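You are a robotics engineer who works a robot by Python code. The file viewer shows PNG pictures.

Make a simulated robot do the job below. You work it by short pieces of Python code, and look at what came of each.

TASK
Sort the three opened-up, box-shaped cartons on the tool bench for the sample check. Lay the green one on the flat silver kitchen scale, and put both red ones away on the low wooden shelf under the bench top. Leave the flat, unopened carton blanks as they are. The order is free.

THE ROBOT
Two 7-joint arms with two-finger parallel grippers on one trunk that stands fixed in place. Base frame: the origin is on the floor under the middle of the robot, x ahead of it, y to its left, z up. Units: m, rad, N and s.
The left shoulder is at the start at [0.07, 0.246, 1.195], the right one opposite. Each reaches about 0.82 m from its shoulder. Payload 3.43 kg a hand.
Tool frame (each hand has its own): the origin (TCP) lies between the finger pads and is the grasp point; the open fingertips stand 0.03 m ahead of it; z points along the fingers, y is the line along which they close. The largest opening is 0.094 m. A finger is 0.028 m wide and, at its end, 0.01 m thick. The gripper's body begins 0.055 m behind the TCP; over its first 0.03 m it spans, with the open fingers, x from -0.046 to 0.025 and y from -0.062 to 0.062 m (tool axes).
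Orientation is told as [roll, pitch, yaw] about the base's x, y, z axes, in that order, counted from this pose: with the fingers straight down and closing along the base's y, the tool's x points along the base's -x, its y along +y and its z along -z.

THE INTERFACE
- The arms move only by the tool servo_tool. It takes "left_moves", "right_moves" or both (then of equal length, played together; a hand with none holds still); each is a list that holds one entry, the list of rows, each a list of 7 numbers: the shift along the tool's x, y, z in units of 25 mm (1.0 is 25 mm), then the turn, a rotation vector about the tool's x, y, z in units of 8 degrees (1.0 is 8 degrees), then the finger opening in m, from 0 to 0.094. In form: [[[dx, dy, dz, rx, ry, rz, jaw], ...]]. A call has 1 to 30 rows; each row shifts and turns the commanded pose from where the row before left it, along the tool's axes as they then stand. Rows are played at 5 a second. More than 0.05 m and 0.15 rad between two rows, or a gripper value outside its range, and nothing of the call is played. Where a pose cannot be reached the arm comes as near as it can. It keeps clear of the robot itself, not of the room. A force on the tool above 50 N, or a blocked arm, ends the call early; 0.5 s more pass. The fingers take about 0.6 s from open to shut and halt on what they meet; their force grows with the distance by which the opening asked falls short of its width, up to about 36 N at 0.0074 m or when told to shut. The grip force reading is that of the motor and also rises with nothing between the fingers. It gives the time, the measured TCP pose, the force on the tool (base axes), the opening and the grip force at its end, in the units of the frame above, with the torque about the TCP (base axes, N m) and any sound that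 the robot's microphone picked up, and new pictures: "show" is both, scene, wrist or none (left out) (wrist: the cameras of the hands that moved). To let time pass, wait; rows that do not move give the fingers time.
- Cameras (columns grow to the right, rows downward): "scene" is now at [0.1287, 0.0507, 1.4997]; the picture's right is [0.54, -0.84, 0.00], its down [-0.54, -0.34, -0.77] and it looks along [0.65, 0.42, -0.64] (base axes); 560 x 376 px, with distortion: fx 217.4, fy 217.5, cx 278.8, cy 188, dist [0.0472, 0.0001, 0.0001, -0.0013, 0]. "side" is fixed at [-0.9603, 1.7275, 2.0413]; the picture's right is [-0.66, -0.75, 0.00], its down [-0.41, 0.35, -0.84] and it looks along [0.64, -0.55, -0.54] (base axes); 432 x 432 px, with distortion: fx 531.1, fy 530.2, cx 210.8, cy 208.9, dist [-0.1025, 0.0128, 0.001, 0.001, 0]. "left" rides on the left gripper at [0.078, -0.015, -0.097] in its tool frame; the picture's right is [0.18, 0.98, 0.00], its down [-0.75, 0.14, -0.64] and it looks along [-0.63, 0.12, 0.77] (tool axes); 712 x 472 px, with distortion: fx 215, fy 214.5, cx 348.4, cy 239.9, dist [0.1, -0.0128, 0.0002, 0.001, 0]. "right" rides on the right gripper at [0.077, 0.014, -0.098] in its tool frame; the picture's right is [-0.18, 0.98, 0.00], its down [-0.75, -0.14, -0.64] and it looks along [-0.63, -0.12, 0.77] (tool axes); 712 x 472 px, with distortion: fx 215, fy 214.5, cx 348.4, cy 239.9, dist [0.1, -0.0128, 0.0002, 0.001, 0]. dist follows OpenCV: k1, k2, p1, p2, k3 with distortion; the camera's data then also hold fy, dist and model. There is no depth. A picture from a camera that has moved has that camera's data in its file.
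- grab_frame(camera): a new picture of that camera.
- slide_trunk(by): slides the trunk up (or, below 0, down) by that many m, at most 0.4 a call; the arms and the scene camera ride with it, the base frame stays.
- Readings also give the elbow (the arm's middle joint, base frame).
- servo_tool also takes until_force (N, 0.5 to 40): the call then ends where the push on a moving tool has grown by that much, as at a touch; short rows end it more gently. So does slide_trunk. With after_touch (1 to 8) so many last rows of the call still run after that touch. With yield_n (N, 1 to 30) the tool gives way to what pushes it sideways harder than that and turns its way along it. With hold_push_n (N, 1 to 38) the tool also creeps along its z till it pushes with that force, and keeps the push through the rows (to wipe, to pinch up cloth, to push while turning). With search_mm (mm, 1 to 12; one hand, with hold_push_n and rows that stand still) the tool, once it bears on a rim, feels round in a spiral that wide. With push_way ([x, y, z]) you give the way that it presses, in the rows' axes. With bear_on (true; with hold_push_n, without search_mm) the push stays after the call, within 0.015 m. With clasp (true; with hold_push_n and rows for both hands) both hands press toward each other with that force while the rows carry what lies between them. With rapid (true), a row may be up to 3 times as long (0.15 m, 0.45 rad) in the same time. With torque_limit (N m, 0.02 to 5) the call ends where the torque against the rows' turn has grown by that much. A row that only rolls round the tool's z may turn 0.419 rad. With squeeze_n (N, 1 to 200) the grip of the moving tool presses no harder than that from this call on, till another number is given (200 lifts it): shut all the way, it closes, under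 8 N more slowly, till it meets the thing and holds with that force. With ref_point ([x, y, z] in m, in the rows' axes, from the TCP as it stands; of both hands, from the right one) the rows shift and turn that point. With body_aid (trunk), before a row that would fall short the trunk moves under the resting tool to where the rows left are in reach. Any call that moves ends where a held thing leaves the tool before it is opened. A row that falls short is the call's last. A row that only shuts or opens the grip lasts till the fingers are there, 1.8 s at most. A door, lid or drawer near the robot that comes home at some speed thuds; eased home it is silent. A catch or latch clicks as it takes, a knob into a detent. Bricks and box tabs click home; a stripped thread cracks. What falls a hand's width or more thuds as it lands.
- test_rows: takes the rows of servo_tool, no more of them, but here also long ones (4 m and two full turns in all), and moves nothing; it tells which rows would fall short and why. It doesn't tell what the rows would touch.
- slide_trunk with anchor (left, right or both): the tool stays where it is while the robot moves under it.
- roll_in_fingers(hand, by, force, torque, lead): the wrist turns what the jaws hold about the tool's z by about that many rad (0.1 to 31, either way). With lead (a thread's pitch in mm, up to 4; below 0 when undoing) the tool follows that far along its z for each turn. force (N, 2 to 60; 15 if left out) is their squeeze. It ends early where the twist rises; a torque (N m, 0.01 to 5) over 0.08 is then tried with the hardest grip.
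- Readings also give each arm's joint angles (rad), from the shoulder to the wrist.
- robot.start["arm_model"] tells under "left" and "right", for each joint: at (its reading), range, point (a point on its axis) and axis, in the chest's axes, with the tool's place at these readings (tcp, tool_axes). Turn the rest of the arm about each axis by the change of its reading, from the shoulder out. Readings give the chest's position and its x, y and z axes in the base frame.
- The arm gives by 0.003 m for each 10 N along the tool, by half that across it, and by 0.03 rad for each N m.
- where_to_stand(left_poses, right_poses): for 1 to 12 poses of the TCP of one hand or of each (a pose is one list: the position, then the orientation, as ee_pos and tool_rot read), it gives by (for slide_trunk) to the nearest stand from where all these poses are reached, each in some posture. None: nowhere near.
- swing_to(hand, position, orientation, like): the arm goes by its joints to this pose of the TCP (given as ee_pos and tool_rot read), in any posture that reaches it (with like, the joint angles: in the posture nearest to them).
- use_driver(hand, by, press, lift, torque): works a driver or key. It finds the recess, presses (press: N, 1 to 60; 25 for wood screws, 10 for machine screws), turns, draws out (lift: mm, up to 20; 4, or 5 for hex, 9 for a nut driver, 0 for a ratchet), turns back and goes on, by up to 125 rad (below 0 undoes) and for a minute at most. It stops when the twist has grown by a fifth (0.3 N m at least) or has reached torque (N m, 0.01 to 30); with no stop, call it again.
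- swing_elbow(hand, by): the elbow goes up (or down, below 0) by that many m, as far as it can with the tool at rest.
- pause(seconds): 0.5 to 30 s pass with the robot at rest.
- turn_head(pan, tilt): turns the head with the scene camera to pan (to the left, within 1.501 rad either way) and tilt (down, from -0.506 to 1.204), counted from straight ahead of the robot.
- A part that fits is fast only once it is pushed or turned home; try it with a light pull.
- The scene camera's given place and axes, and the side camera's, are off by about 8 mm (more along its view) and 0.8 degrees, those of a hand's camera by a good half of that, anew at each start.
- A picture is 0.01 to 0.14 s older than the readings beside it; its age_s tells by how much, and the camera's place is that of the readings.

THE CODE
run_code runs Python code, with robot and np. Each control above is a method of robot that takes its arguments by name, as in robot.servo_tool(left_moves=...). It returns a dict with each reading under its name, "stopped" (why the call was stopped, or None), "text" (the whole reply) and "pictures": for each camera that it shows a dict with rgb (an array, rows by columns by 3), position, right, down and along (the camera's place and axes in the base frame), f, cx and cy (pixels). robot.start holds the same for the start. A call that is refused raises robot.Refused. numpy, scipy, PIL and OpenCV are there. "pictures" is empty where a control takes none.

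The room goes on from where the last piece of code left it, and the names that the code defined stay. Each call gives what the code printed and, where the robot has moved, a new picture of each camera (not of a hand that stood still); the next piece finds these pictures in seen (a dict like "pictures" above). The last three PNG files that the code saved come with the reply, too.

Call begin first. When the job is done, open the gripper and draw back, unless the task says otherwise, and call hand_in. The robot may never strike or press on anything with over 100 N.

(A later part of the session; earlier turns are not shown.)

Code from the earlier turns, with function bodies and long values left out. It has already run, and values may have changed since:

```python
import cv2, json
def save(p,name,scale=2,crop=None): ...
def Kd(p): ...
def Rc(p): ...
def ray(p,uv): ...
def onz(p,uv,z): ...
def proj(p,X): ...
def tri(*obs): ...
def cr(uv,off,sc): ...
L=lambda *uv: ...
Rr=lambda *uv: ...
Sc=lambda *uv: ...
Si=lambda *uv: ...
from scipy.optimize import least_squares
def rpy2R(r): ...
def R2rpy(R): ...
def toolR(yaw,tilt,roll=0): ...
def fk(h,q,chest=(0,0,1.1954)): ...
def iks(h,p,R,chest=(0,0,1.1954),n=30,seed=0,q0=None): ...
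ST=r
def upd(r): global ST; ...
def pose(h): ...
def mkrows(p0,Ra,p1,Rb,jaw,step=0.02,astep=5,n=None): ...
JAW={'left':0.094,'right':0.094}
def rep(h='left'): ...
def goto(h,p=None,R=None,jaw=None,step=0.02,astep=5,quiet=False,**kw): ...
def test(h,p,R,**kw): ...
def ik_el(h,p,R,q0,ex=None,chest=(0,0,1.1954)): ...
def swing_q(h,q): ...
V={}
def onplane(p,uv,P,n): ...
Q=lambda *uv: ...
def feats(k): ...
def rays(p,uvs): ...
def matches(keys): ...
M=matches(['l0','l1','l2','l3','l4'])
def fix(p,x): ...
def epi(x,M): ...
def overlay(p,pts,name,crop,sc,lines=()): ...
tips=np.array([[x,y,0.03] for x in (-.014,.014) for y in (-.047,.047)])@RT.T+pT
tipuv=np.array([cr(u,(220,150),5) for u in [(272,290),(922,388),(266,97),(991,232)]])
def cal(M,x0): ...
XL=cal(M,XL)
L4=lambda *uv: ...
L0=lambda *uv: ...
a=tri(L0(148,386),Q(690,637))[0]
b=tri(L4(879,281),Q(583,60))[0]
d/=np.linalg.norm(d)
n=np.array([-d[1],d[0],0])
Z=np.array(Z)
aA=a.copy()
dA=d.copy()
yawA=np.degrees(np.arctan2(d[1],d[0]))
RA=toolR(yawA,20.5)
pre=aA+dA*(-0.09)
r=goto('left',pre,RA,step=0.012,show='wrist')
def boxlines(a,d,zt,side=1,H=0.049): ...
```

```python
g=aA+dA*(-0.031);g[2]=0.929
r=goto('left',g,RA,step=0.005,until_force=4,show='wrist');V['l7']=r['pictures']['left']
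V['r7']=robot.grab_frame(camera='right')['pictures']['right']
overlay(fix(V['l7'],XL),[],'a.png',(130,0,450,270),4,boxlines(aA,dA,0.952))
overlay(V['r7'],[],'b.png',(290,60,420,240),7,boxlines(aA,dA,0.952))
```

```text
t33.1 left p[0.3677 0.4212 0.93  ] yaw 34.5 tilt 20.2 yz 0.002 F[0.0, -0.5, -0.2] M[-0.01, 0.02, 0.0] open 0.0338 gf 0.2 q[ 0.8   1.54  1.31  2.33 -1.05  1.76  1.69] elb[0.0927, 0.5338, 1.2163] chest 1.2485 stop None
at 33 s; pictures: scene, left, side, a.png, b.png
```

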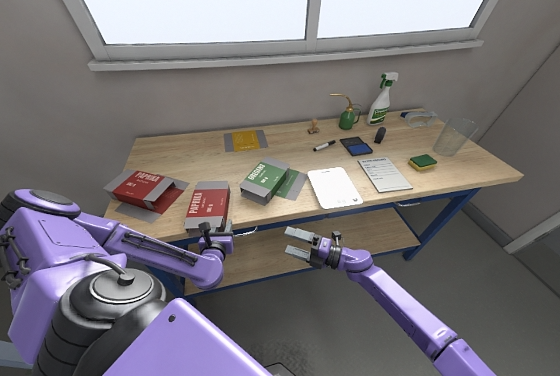

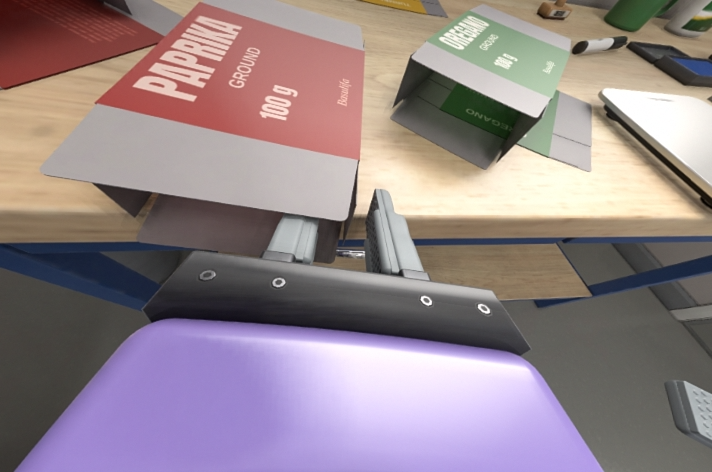

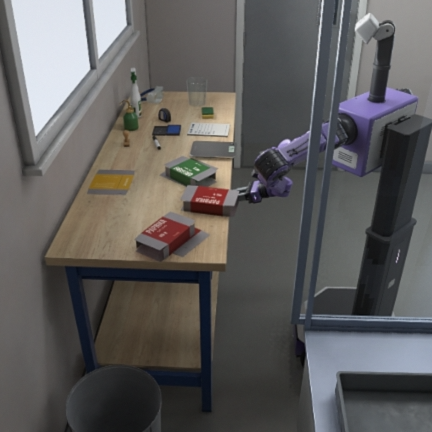

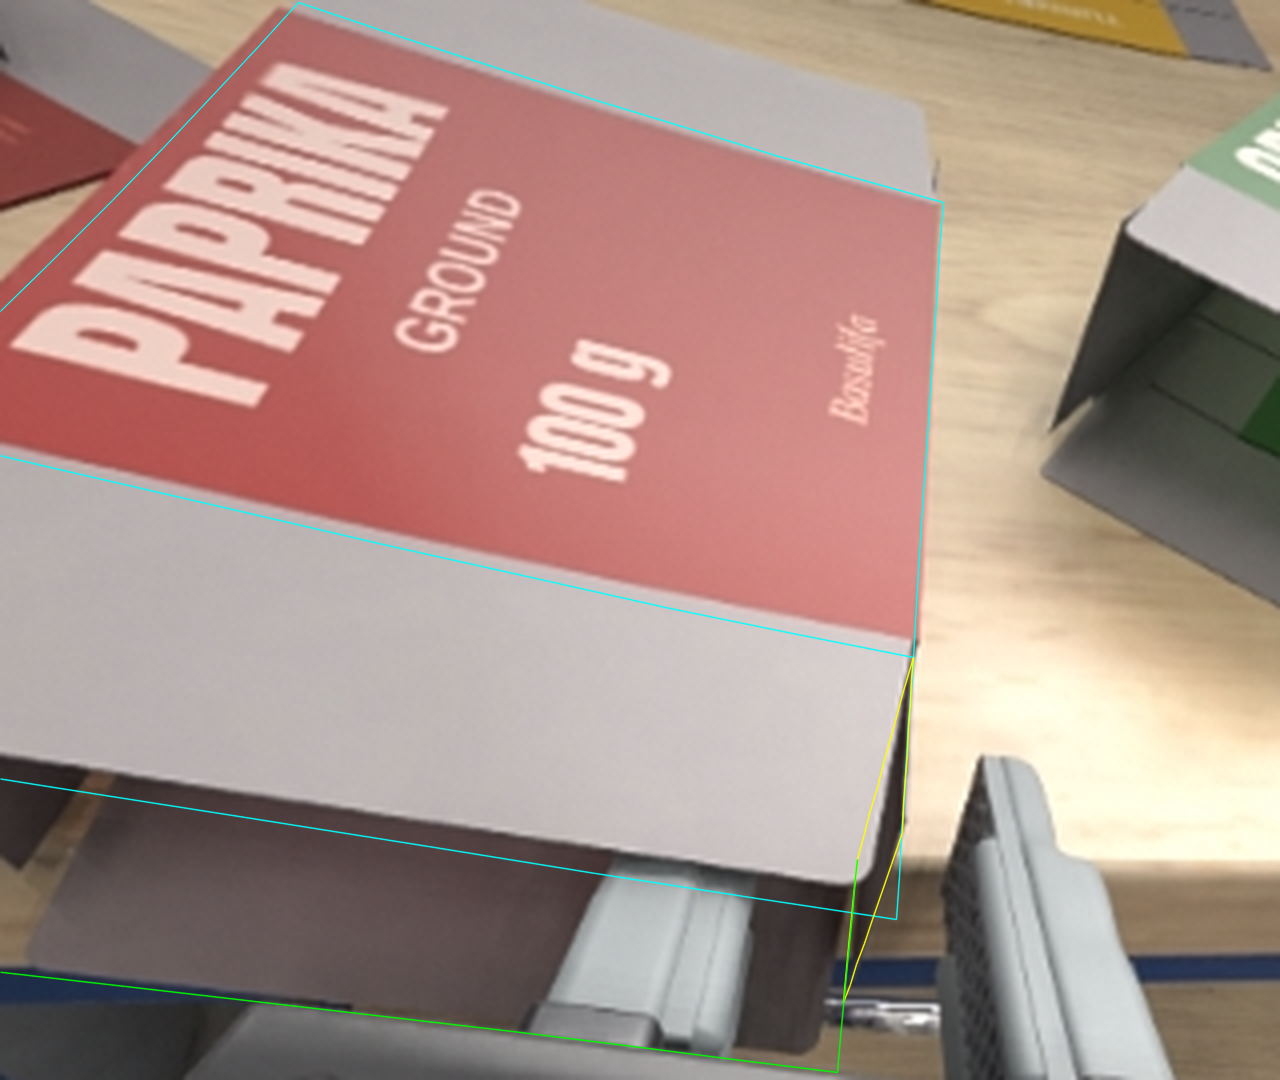

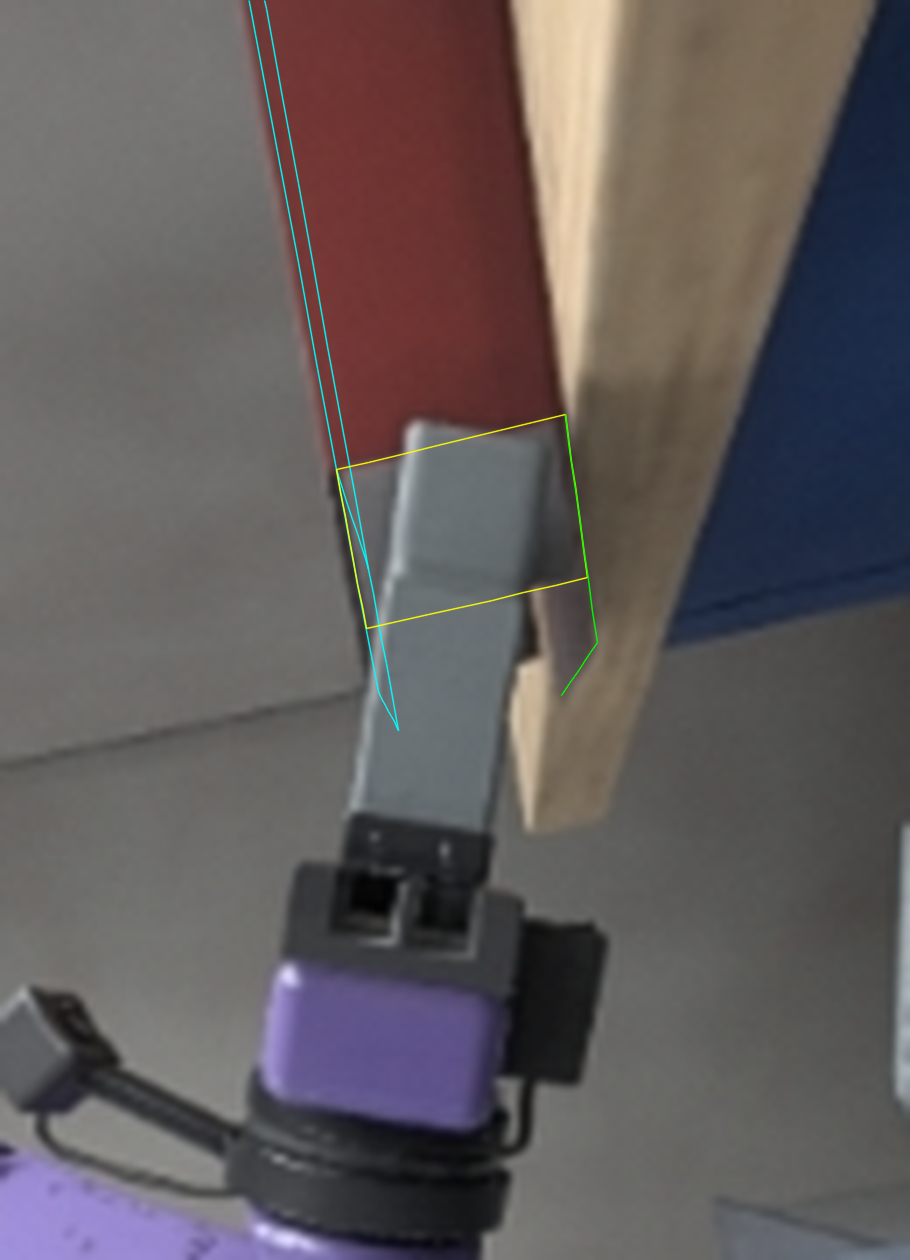

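```python
def jaw(h,vals,**kw):
    r=upd(robot.servo_tool(**{h+'_moves':[[[0,0,0,0,0,0,float(v)] for v in vals]]},**kw));JAW[h]=float(vals[-1]);rep(h);return r
r=jaw('left',[0.024,0.016,0.01,0.005,0,0,0],squeeze_n=25,show='wrist');V['l8']=r['pictures']['left']
gA,RgA=pose('left')
r=goto('left',gA+[0.003,0.002,0.03],RA,step=0.005,show='wrist');V['l9']=r['pictures']['left']
V['r9']=robot.grab_frame(camera='right')['pictures']['right']
save(V['l8'],'a.png',1.5)
save(V['r9'],'b.png',4,(250,0,420,240))
```

```text
t35.8 left p[0.3676 0.4208 0.9302] yaw 34.7 tilt 20.4 yz 0.001 F[0.0, 0.7, 0.2] M[0.02, -0.01, 0.02] open 0.0038 gf 22.7 q[ 0.8   1.54  1.31  2.33 -1.04  1.76  1.69] elb[0.0918, 0.5338, 1.2168] chest 1.2485 stop None
t37.7 left p[0.3707 0.4214 0.9596] yaw 34.4 tilt 20.6 yz -0.006 F[-0.3, 0.6, -0.3] M[-0.03, -0.01, 0.0] open 0.0038 gf 22.4 q[ 0.85  1.63  1.34  2.41 -0.98  1.7   1.65] elb[0.0727, 0.5382, 1.2382] chest 1.2485 stop None
at 38 s; pictures: scene, left, side, a.png, b.png
```

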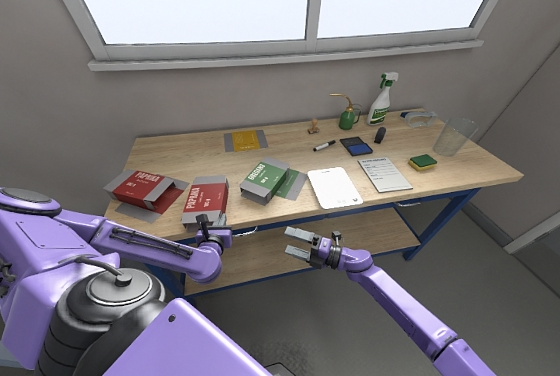

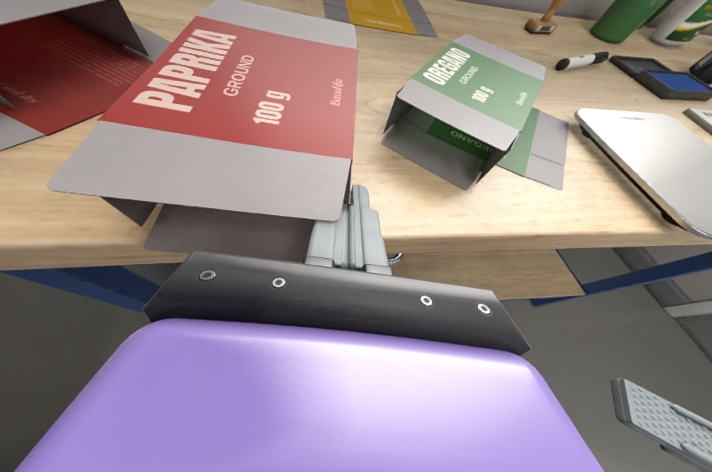

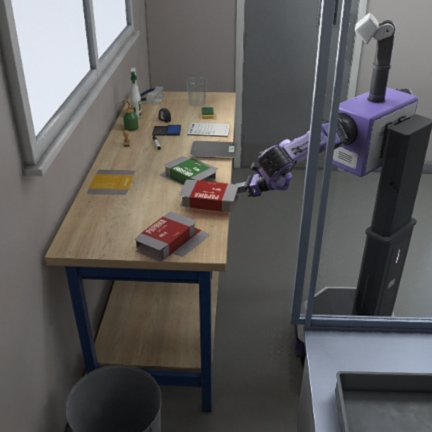

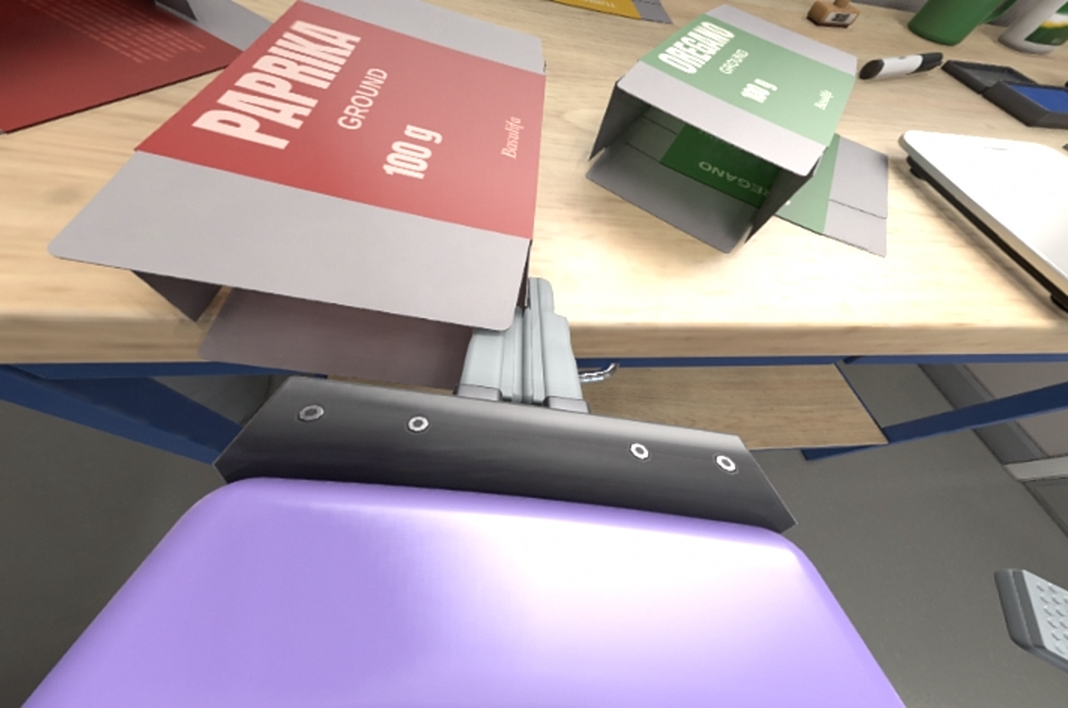

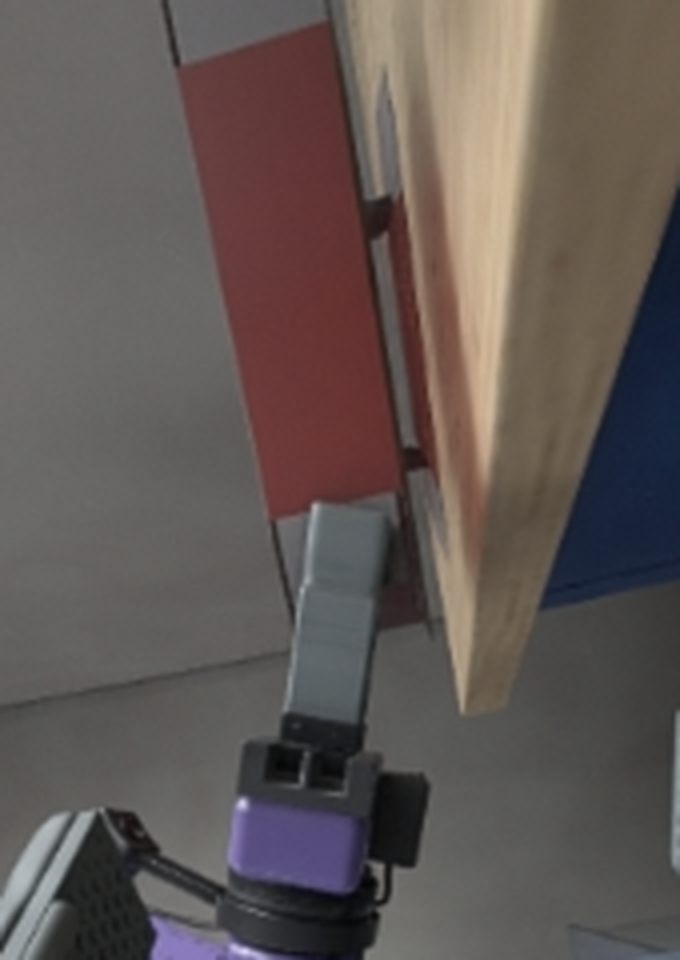

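```python
goto('right',(0.45,-0.28,1.02),toolR(70,5,90),step=0.03)
goto('left',(0.40,0.44,0.995),RA,step=0.01)
goto('left',(0.44,0.43,1.04),RA,step=0.01)
test('left',(0.47,0.22,1.04),toolR(0,20.5))
```

```text
t41.5 right p[ 0.447  -0.279   1.0192] yaw 70.0 tilt 4.9 yz -0.996 F[0.2, 0.2, 0.3] M[0.01, 0.01, 0.03] open 0.094 gf 0.0 q[ 0.13  1.46  2.46  1.81  2.88  1.07 -0.85] elb[0.0991, -0.532, 1.2024] chest 1.2485 stop None
t42.9 left p[0.4017 0.4402 0.9966] yaw 34.5 tilt 20.8 yz 0.004 F[-0.1, 0.6, 0.3] M[-0.01, 0.01, -0.02] open 0.0038 gf 22.5 q[ 0.94  1.71  1.42  2.42 -0.78  1.56  1.61] elb[0.0567, 0.5372, 1.2503] chest 1.2485 stop None
t44.5 left p[0.4386 0.4315 1.039 ] yaw 34.7 tilt 20.3 yz 0.002 F[-0.4, -0.8, -0.2] M[0.0, 0.0, -0.03] open 0.0038 gf 22.2 q[ 1.06  1.67  1.51  2.42 -0.6   1.58  1.45] elb[0.071, 0.5354, 1.245] chest 1.2485 stop None
every row is in reach
at 44 s; pictures: scene, right, left, side
```

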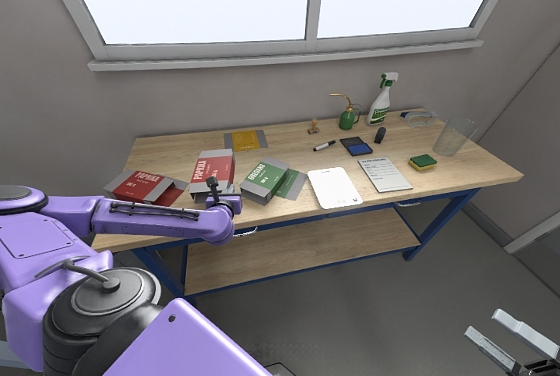

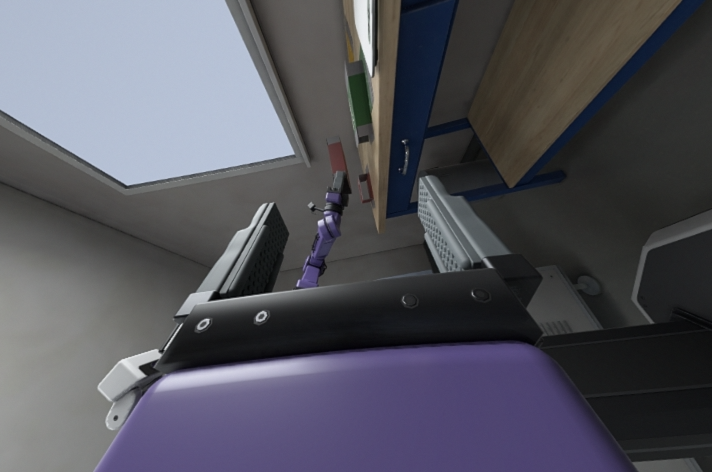

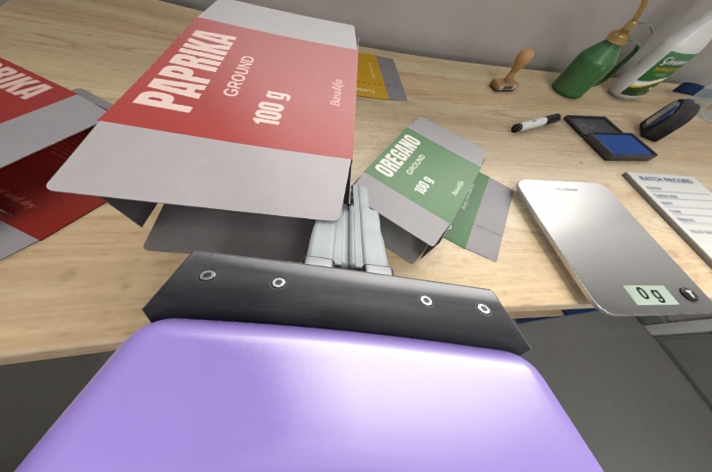

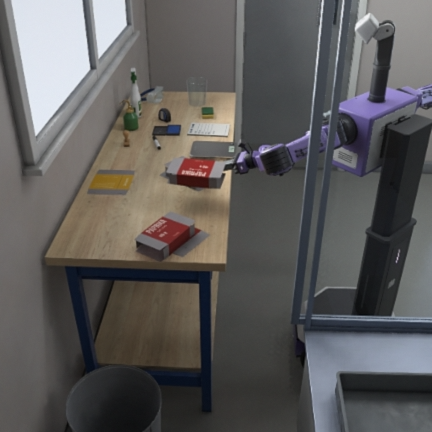

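```python
V['l10']=seen['left'];V['r10']=seen['right']
goto('left',(0.47,0.22,1.04),toolR(0,20.5),step=0.014,astep=3)
test('left',(0.43,0.02,1.0),toolR(-20,20.5))
goto('left',(0.43,0.02,1.0),toolR(-20,20.5),step=0.014,astep=3)
```

```text
t48.1 left p[0.4699 0.2187 1.0391] yaw 0.1 tilt 20.4 yz -0.001 F[0.8, 0.3, -0.4] M[0.0, 0.01, -0.04] open 0.0038 gf 22.2 q[ 1.05  1.3   1.52  2.47 -0.63  1.41  1.27] elb[0.1659, 0.5198, 1.1916] chest 1.2468 stop None
every row is in reach
t51.5 left p[0.4288 0.0197 0.9998] yaw -20.1 tilt 20.4 yz -0.006 F[-0.9, -0.9, -0.2] M[0.01, 0.01, 0.03] open 0.0038 gf 22.7 q[ 0.92  0.72  1.47  2.3  -0.8   1.51  1.07] elb[0.2552, 0.4139, 1.1042] chest 1.2503 stop None
at 52 s; pictures: scene, left, side
```

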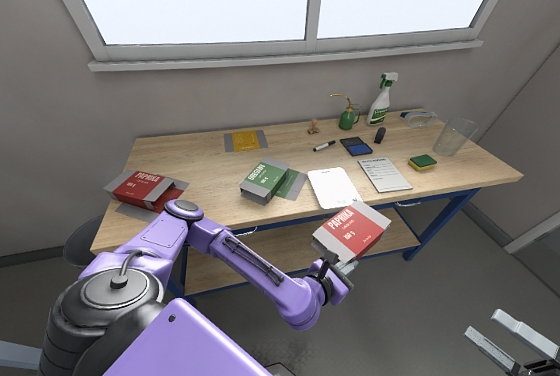

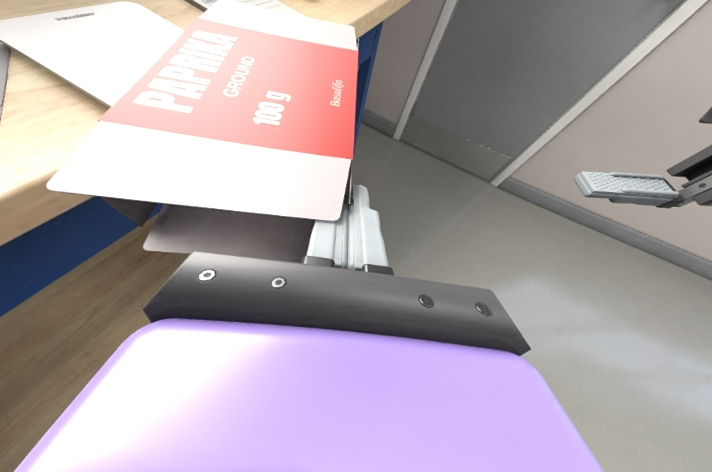

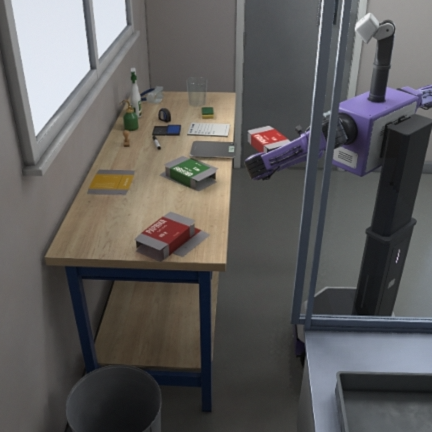

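```python
U=np.array([1,1,0])/2**.5;W=np.array([-1,1,0])/2**.5
uv=lambda X:np.array([X@U,X@W,X[2]]).round(3)
F=lambda k,*px:(fix(V[k],XL) if k[0]=='l' else V[k],px)
for k,px in [('l6',(50,152)),('l6',(420,175)),('l6',(650,182)),('l7',(100,215)),('l7',(500,218))]: print('edge',uv(onz(*F(k,*px),0.902)))
print('handle',[(uv(a),e) for a,e in [tri(F('l6',350,220),F('r4',462,60),F('s2',240,236)),tri(F('r10',407,157),F('s2',240,236))]])
print('shelf FL',[(uv(a),e) for a,e in [tri(F('r10',511,187),F('s2',184,296))]])
print('shelf FR',[(uv(a),e) for a,e in [tri(F('l6',581,284),F('s2',419,244),F('r2',336,246))]])
print('shelf BL',[(uv(a),e) for a,e in [tri(F('r10',468,118),F('r4',627,87))]])
print('elbow',uv(np.array(ST['left_elbow'])))
```

```text
edge [0.58  0.229 0.902]
edge [ 0.585 -0.045  0.902]
edge [ 0.583 -0.325  0.902]
edge [0.586 0.172 0.902]
edge [ 0.586 -0.107  0.902]
handle [(array([ 0.611, -0.007,  0.787]), [0.00826803277909358, 0.002788212683264613, 0.008835449318067568]), (array([ 0.622, -0.02 ,  0.788]), [0.008775738775814067, 0.008775738775814236])]
shelf FL [(array([0.651, 0.354, 0.251]), [0.007466413337982074, 0.007466413337982028])]
shelf FR [(array([ 0.636, -1.131,  0.27 ]), [0.013033992492836472, 0.02021237236185213, 0.02860503416126045])]
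shelf BL [(array([ 0.505, -0.183,  0.736]), [0.05285362560962657, 0.052853625609626705])]
elbow [0.473 0.112 1.104]
at 52 s; pictures: none, as the robot has not moved
```

```python
upd(robot.swing_elbow(hand='left',by=-0.06));rep();print('elbow',uv(np.array(ST['left_elbow'])))
upd(robot.slide_trunk(by=-0.12));rep();print('elbow',uv(np.array(ST['left_elbow'])))
```

```text
t52.9 left p[0.429  0.02   1.0002] yaw -20.0 tilt 20.4 yz -0.006 F[0.2, 0.8, 0.1] M[0.02, 0.03, -0.01] open 0.0038 gf 22.3 q[ 0.49  0.69  1.85  2.3  -0.83  1.37  0.84] elb[0.1893, 0.408, 1.0427] chest 1.2505 stop None
elbow [0.422 0.155 1.043]
t55.0 left p[0.4299 0.0209 0.8801] yaw -20.0 tilt 20.4 yz -0.006 F[0.6, -0.8, -0.5] M[0.04, 0.03, 0.0] open 0.0038 gf 22.8 q[ 0.49  0.69  1.85  2.3  -0.83  1.36  0.84] elb[0.1928, 0.4035, 0.9225] chest 1.1314 stop None
elbow [0.422 0.149 0.922]
at 55 s; pictures: scene, right, left, side
```

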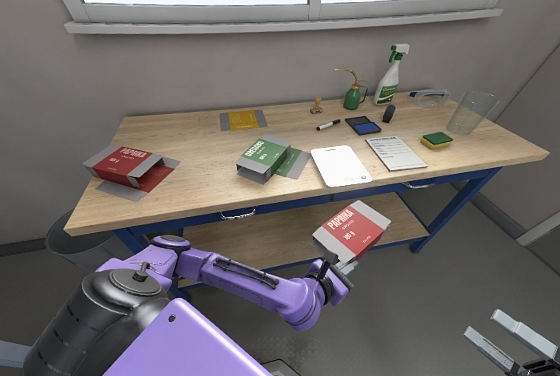

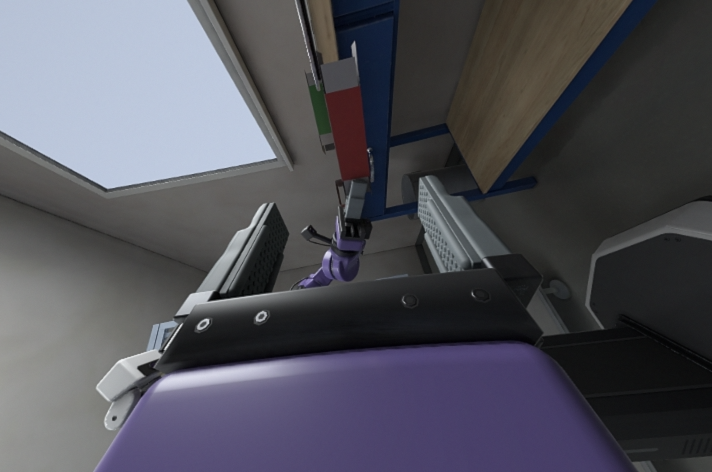

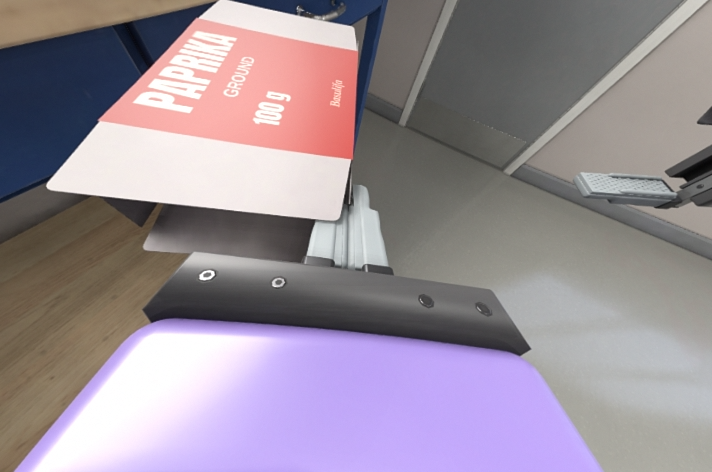

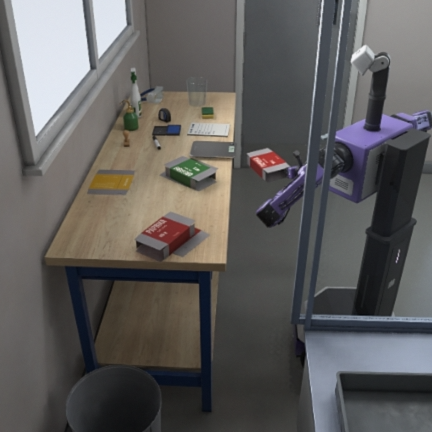

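```python
V['r11']=seen['right'];V['s3']=seen['scene']
upd(robot.turn_head(pan=-1.1,tilt=0.9))
```

```text
at 57 s; pictures: scene, side
```

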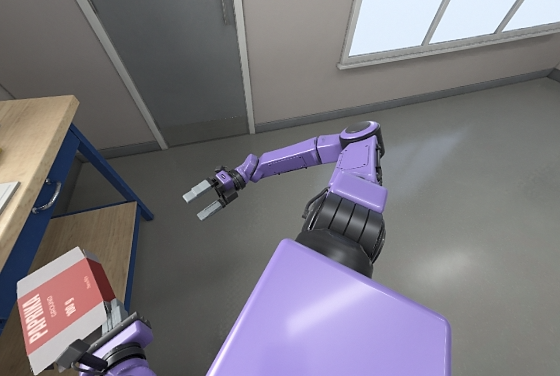

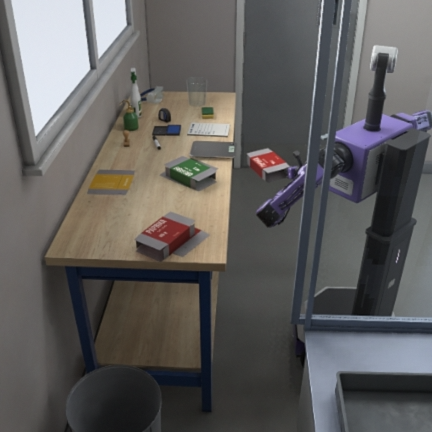

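```python
upd(robot.turn_head(pan=0.6,tilt=0.8))
upd(robot.slide_trunk(by=-0.25));rep()
upd(robot.slide_trunk(by=-0.2));rep();rep('right')
```

```text
t62.8 left p[0.4291 0.0194 0.6303] yaw -20.0 tilt 20.4 yz -0.006 F[0.0, 0.9, 0.0] M[-0.03, 0.01, -0.02] open 0.0038 gf 22.8 q[ 0.49  0.69  1.85  2.29 -0.83  1.36  0.84] elb[0.1907, 0.4101, 0.6715] chest 0.8823 stop None
t65.9 left p[0.4292 0.0201 0.4286] yaw -20.0 tilt 20.4 yz -0.006 F[0.2, -0.5, -0.1] M[0.0, 0.0, 0.01] open 0.0038 gf 22.5 q[ 0.49  0.69  1.85  2.3  -0.83  1.36  0.84] elb[0.1908, 0.4099, 0.4722] chest 0.6814 stop None
t65.9 right p[ 0.4478 -0.2806  0.4489] yaw 70.1 tilt 4.9 yz -0.996 F[0.3, 0.5, -0.6] M[0.06, -0.02, 0.0] open 0.094 gf 0.0 q[ 0.06  1.44  2.55  1.8   2.85  1.07 -0.83] elb[0.0978, -0.5314, 0.6267] chest 0.6814 stop None
at 66 s; pictures: scene, right, left, side
```

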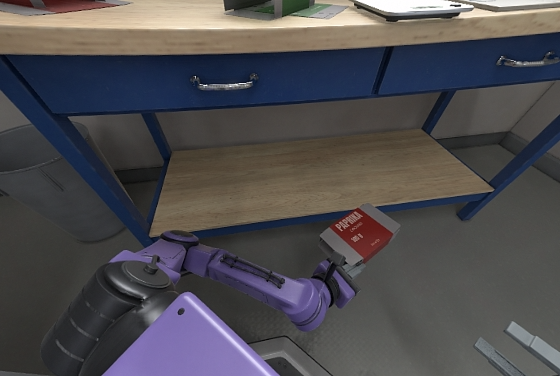

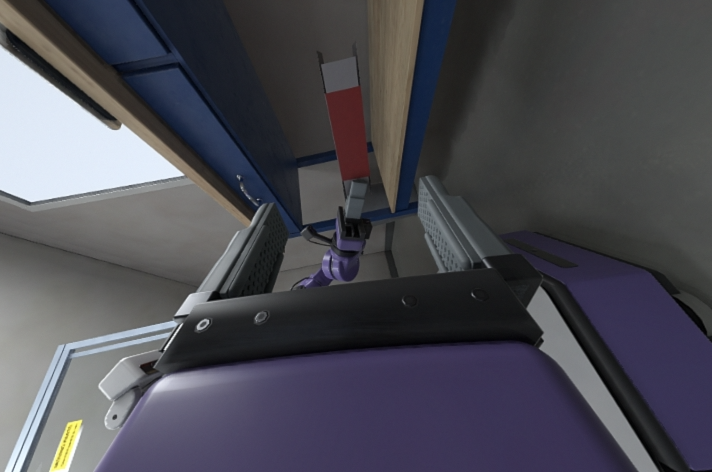

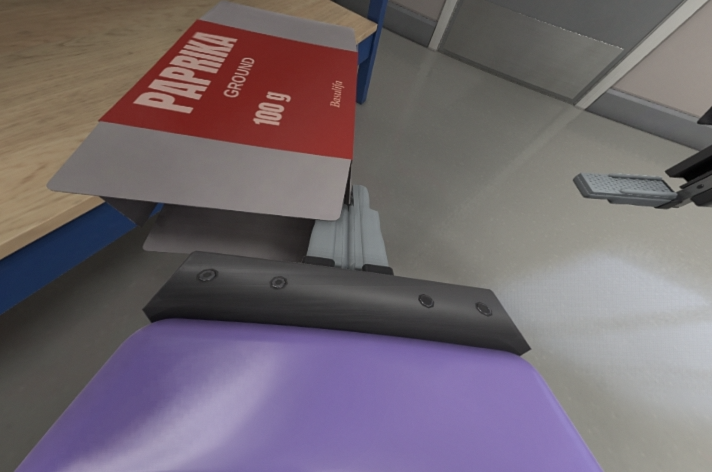

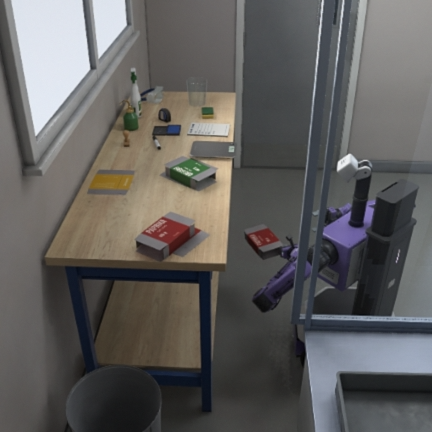

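```python
V['r12']=seen['right'];V['s4']=seen['scene'];V['l12']=seen['left']
print('FL',[(uv(a),e) for a,e in [tri(F('r10',511,187),F('r11',486,192),F('r12',395.5,212)),tri(F('r12',395.5,212),F('s4',150,237))]])
print('BL',[(uv(a),e) for a,e in [tri(F('r10',468,118),F('r11',447,123),F('r12',371,143)),tri(F('r12',371,143),F('s4',172,151))]])
pA=0.72*U-0.18*W;RS=toolR(40,20.5)
test('left',(0.55,0.2,0.41),toolR(15,20.5))
goto('left',(0.55,0.2,0.41),toolR(15,20.5),step=0.014,astep=3)
test('left',pA+[0,0,0.37],RS)
goto('left',pA+[0,0,0.37],RS,step=0.014,astep=3)
```

```text
FL [(array([0.658, 0.381, 0.228]), [0.001696292420031055, 0.003313581832801851, 0.003543836233432851]), (array([0.647, 0.348, 0.239]), [0.01125668897162785, 0.011256688971627975])]
BL [(array([1.157, 0.353, 0.259]), [0.0007914138368088297, 0.0034659954140802093, 0.00414711882832366]), (array([1.146, 0.332, 0.271]), [0.015174657954658971, 0.015174657954659025])]
every row is in reach
t69.6 left p[0.5497 0.2016 0.4096] yaw 15.0 tilt 21.0 yz 0.001 F[-0.1, -0.1, -0.5] M[0.0, 0.06, 0.02] open 0.0038 gf 22.4 q[ 0.52  0.79  2.08  2.04 -0.84  1.59  1.  ] elb[0.1926, 0.4355, 0.4952] chest 0.6793 stop None
every row is in reach
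t73.2 left p[0.6372 0.3795 0.3728] yaw 40.0 tilt 20.3 yz 0.005 F[1.2, 0.0, -0.7] M[-0.01, 0.0, 0.02] open 0.0 gf 33.6 q[ 0.66  0.78  2.13  1.52 -0.71  1.5   1.22] elb[0.2187, 0.4341, 0.5123] chest 0.6796 stop None
at 73 s; pictures: scene, left, side
```

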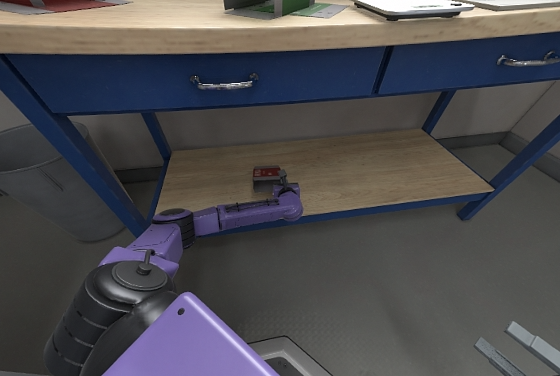

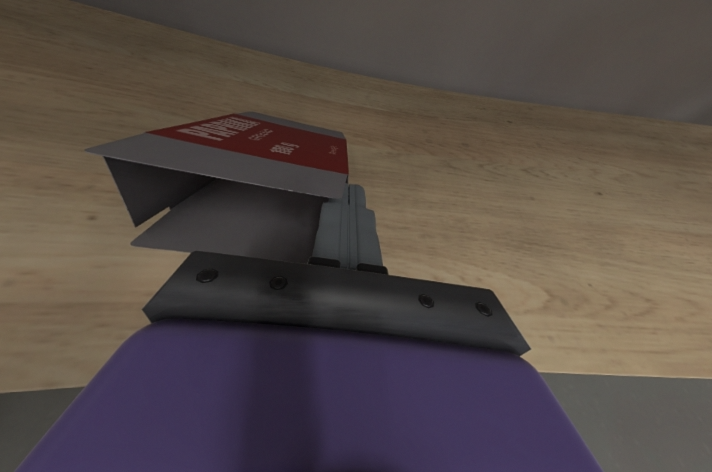

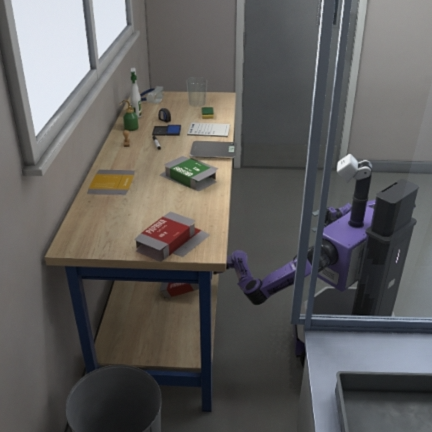

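```python
print(ST['text'])
V['l13']=seen['left'];V['s5']=seen['scene']
V['r13']=robot.grab_frame(camera='right')['pictures']['right']
def bright(p,g=0.6): return (255*(p['rgb']/255.)**g).astype(np.uint8)
save(bright(V['l13']),'a.png',4,(70,90,410,290))
save(bright(V['s5']),'b.png',8,(220,140,340,240))
save(bright(V['r13']),'c.png',4,(280,0,480,220))
```

```text
time: 73.2
left_ee_pos: [0.6372, 0.3795, 0.3728]
left_tool_rot: [0.014, 1.216, -2.429]
left_wrist_force: [1.2, 0.0, -0.7]
left_moment: [-0.01, 0.0, 0.02]
left_opening: 0.0
left_finger_force: 33.6
left_joint angles: [0.658, 0.784, 2.131, 1.522, -0.714, 1.504, 1.218]
left_elbow: [0.2187, 0.4341, 0.5123]
right_ee_pos: [0.4478, -0.2807, 0.4491]
right_tool_rot: [-1.485, -0.002, 2.794]
right_wrist_force: [-0.4, -0.7, -0.7]
right_moment: [-0.02, -0.02, 0.01]
right_opening: 0.094
right_finger_force: 0.1
right_joint angles: [0.056, 1.44, 2.55, 1.808, 2.852, 1.072, -0.831]
right_elbow: [0.0978, -0.5314, 0.6267]
left joints allow a turn about the tool's z of: [5.934, -1.92]
trunk travel left (down, up): [-0.26, 0.58]
chest position: [0.0004, -0.0003, 0.6796]
chest axes: [[1.0, 0.0, -0.0001], [0.0, 1.0, 0.0], [0.0001, 0.0, 1.0]]
head pan, tilt: [0.599, 0.801]
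at 73 s; pictures: a.png, b.png, c.png
```

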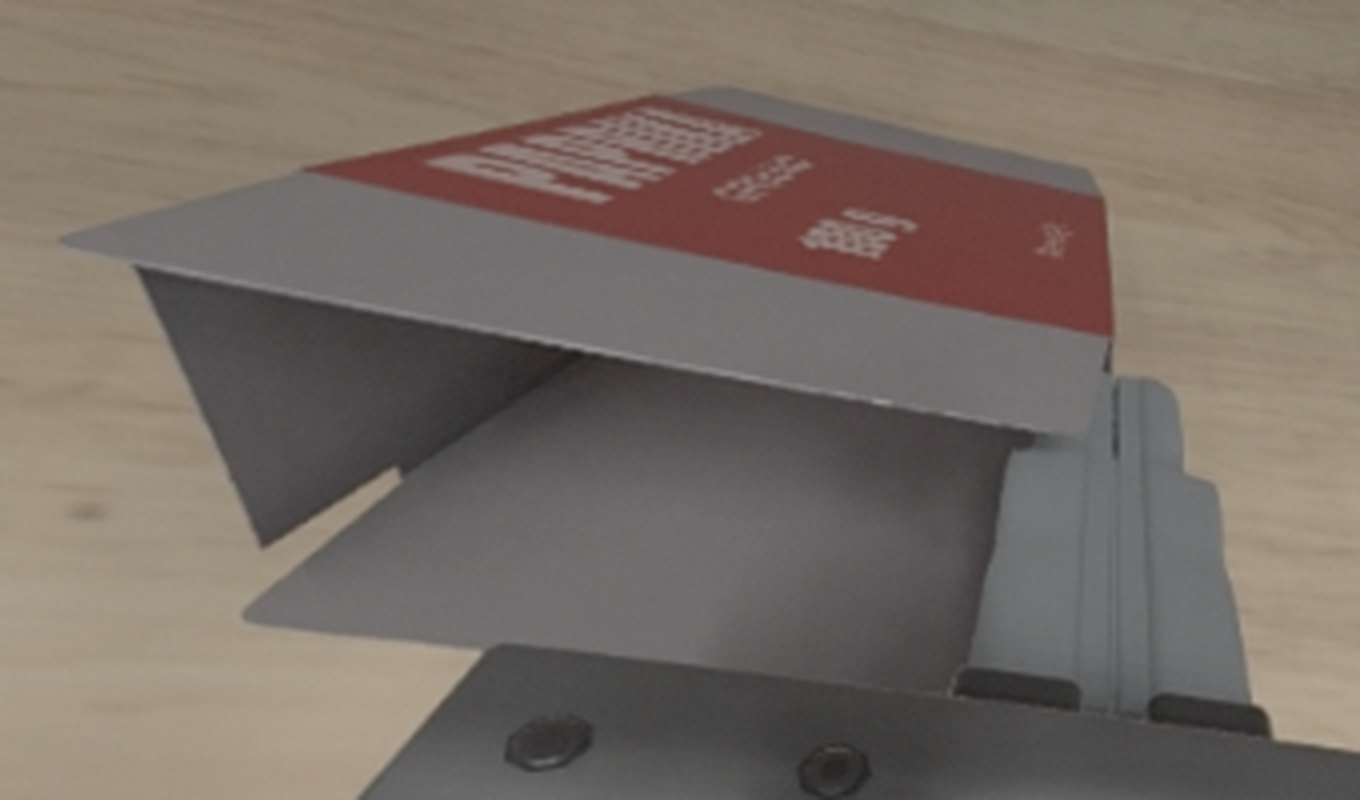

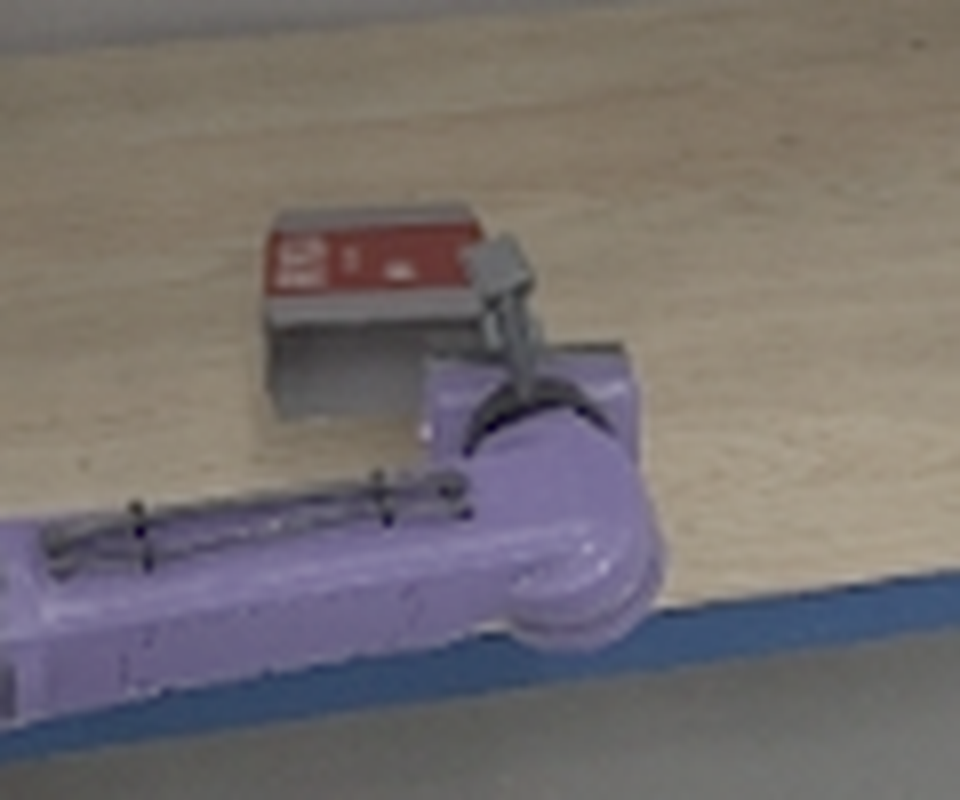

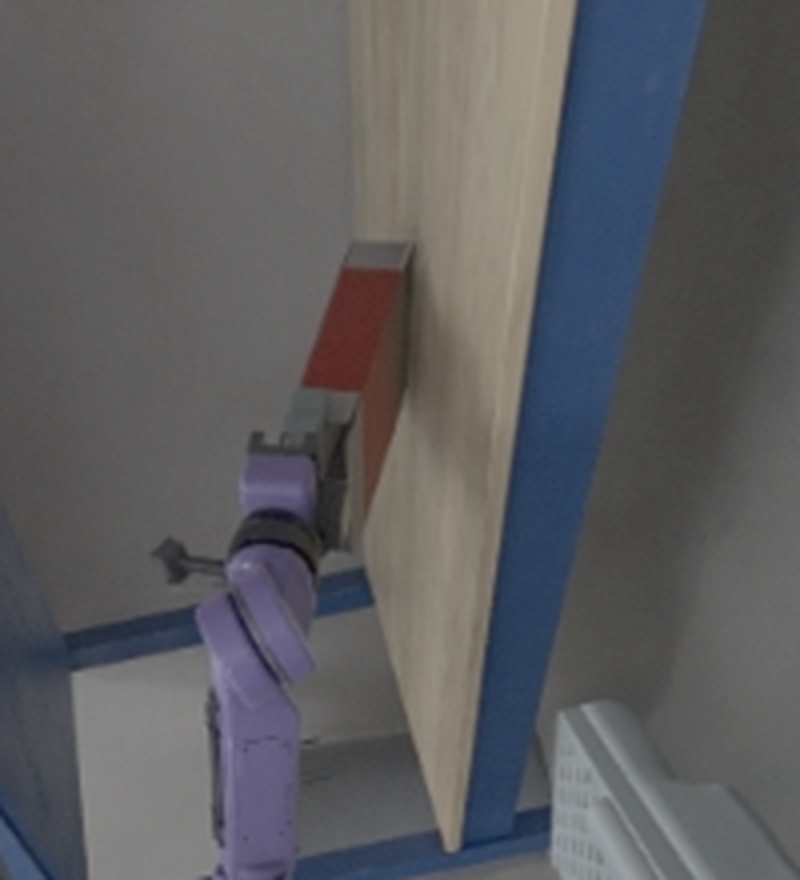

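```python
def pnp(p,uvs,obj):
    K,d=Kd(p);ok,rv,tv=cv2.solvePnP(np.array(obj,float),np.array(uvs,float),K,d,flags=cv2.SOLVEPNP_SQPNP)
    rv,tv=cv2.solvePnPRefineLM(np.array(obj,float),np.array(uvs,float),K,d,rv,tv)
    R=Rc(p)@cv2.Rodrigues(rv)[0];t=Rc(p)@tv.ravel()+p['position']
    print('err',np.abs(proj(p,np.array(obj)@R.T+t)-uvs).max());return R,t
obj=[(0,.122,0),(.13,.122,0),(.13,0,0),(0,0,0),(-.031,.122,-.047),(0,.122,-.048)]
R,t=pnp(fix(V['l13'],XL),[cr(u,(70,90),4) for u in [(305,169),(657,96),(1104,198),(1113,336),(262,548),(400,480)]],obj)
print(R,t,'pitch',np.degrees(np.arcsin(-R[2,0])),'roll',np.degrees(np.arcsin(-R[2,1])))
for nm,x in [('far bottom R',(.174,0,-.05)),('far bottom L',(.174,.12,-.05)),('near bottom R',(-.044,0,-.05))]: print(nm,uv(R@np.array(x)+t))
pT,RT=pose('left');print('TCP in carton',R.T@(pT-t),'tip',R.T@(pT+RT[:,2]*.03-t))
# shelf front edge from rays in (u,z)
obs=[F('l13',60,388),F('l13',600,374),F('l13',700,378),F('l12',5,258),F('l12',100,205),F('l6',400,268),F('l7',560,298),F('r13',*cr((465,830),(280,0),4)),F('r13',*cr((575,20),(280,0),4)),F('r11',520,140)]
for o_ in obs:
    o,v=ray(*o_);print([round(float((o+v*(z-o[2])/v[2])@U),3) for z in (0.23,0.24,0.25,0.26)])
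```

```text
err 2.963627174893503
[[ 0.6791 -0.6529  0.3356]
 [ 0.5817  0.7574  0.2967]
 [-0.4479 -0.0061  0.8941]] [0.6727 0.4126 0.3694] pitch 26.60898722076261 roll 0.35193780519553486
far bottom R [ 0.9   -0.195  0.247]
far bottom L [ 0.909 -0.075  0.246]
near bottom R [ 0.706 -0.18   0.344]
TCP in carton [-0.0449 -0.0019 -0.0186] tip [-0.0151 -0.0022 -0.0154]
[0.647, 0.648, 0.648, 0.648]
[0.645, 0.645, 0.646, 0.646]
[0.644, 0.644, 0.645, 0.645]
[0.641, 0.63, 0.619, 0.608]
[0.641, 0.629, 0.618, 0.607]
[0.734, 0.731, 0.727, 0.723]
[0.633, 0.631, 0.629, 0.627]
[0.653, 0.626, 0.598, 0.57]
[0.653, 0.626, 0.598, 0.57]
[0.675, 0.666, 0.657, 0.647]
at 73 s; pictures: none, as the robot has not moved
```

```python
def cpose(p,uvs=None):
    pass
goto('left',0.722*U-0.18*W+[0,0,0.33],toolR(40,14),step=0.005,astep=1)
r=goto('left',0.715*U-0.18*W+[0,0,0.292],toolR(40,12),step=0.005,astep=1,until_force=4,show='wrist');V['l14']=r['pictures']['left']
V['r14']=robot.grab_frame(camera='right')['pictures']['right']
save(bright(V['l14']),'a.png',3,(30,30,430,290))
save(bright(V['r14']),'c.png',5,(300,30,460,220))
```

```text
t75.4 left p[0.6365 0.3843 0.3308] yaw 39.7 tilt 12.3 yz -0.001 F[-2.0, -1.0, 4.2] M[0.44, -0.58, 0.01] open 0.0 gf 33.4 q[ 0.61  0.7   2.08  1.35 -0.94  1.44  1.42] elb[0.22, 0.4151, 0.4938] chest 0.6798 stop None
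t77.3 left p[0.6344 0.38   0.309 ] yaw 40.0 tilt 10.8 yz -0.002 F[-0.4, 1.1, -0.2] M[-0.02, 0.04, 0.0] open 0.0 gf 33.6 q[ 0.61  0.65  2.03  1.26 -1.    1.44  1.5 ] elb[0.2192, 0.3973, 0.4843] chest 0.6798 stop stopped in row 7 (left hand): the force on the tool changed by as much as was asked; the commanded pose now lies on the row's line, as far along as the tool got
at 77 s; pictures: scene, left, side, a.png, c.png
```

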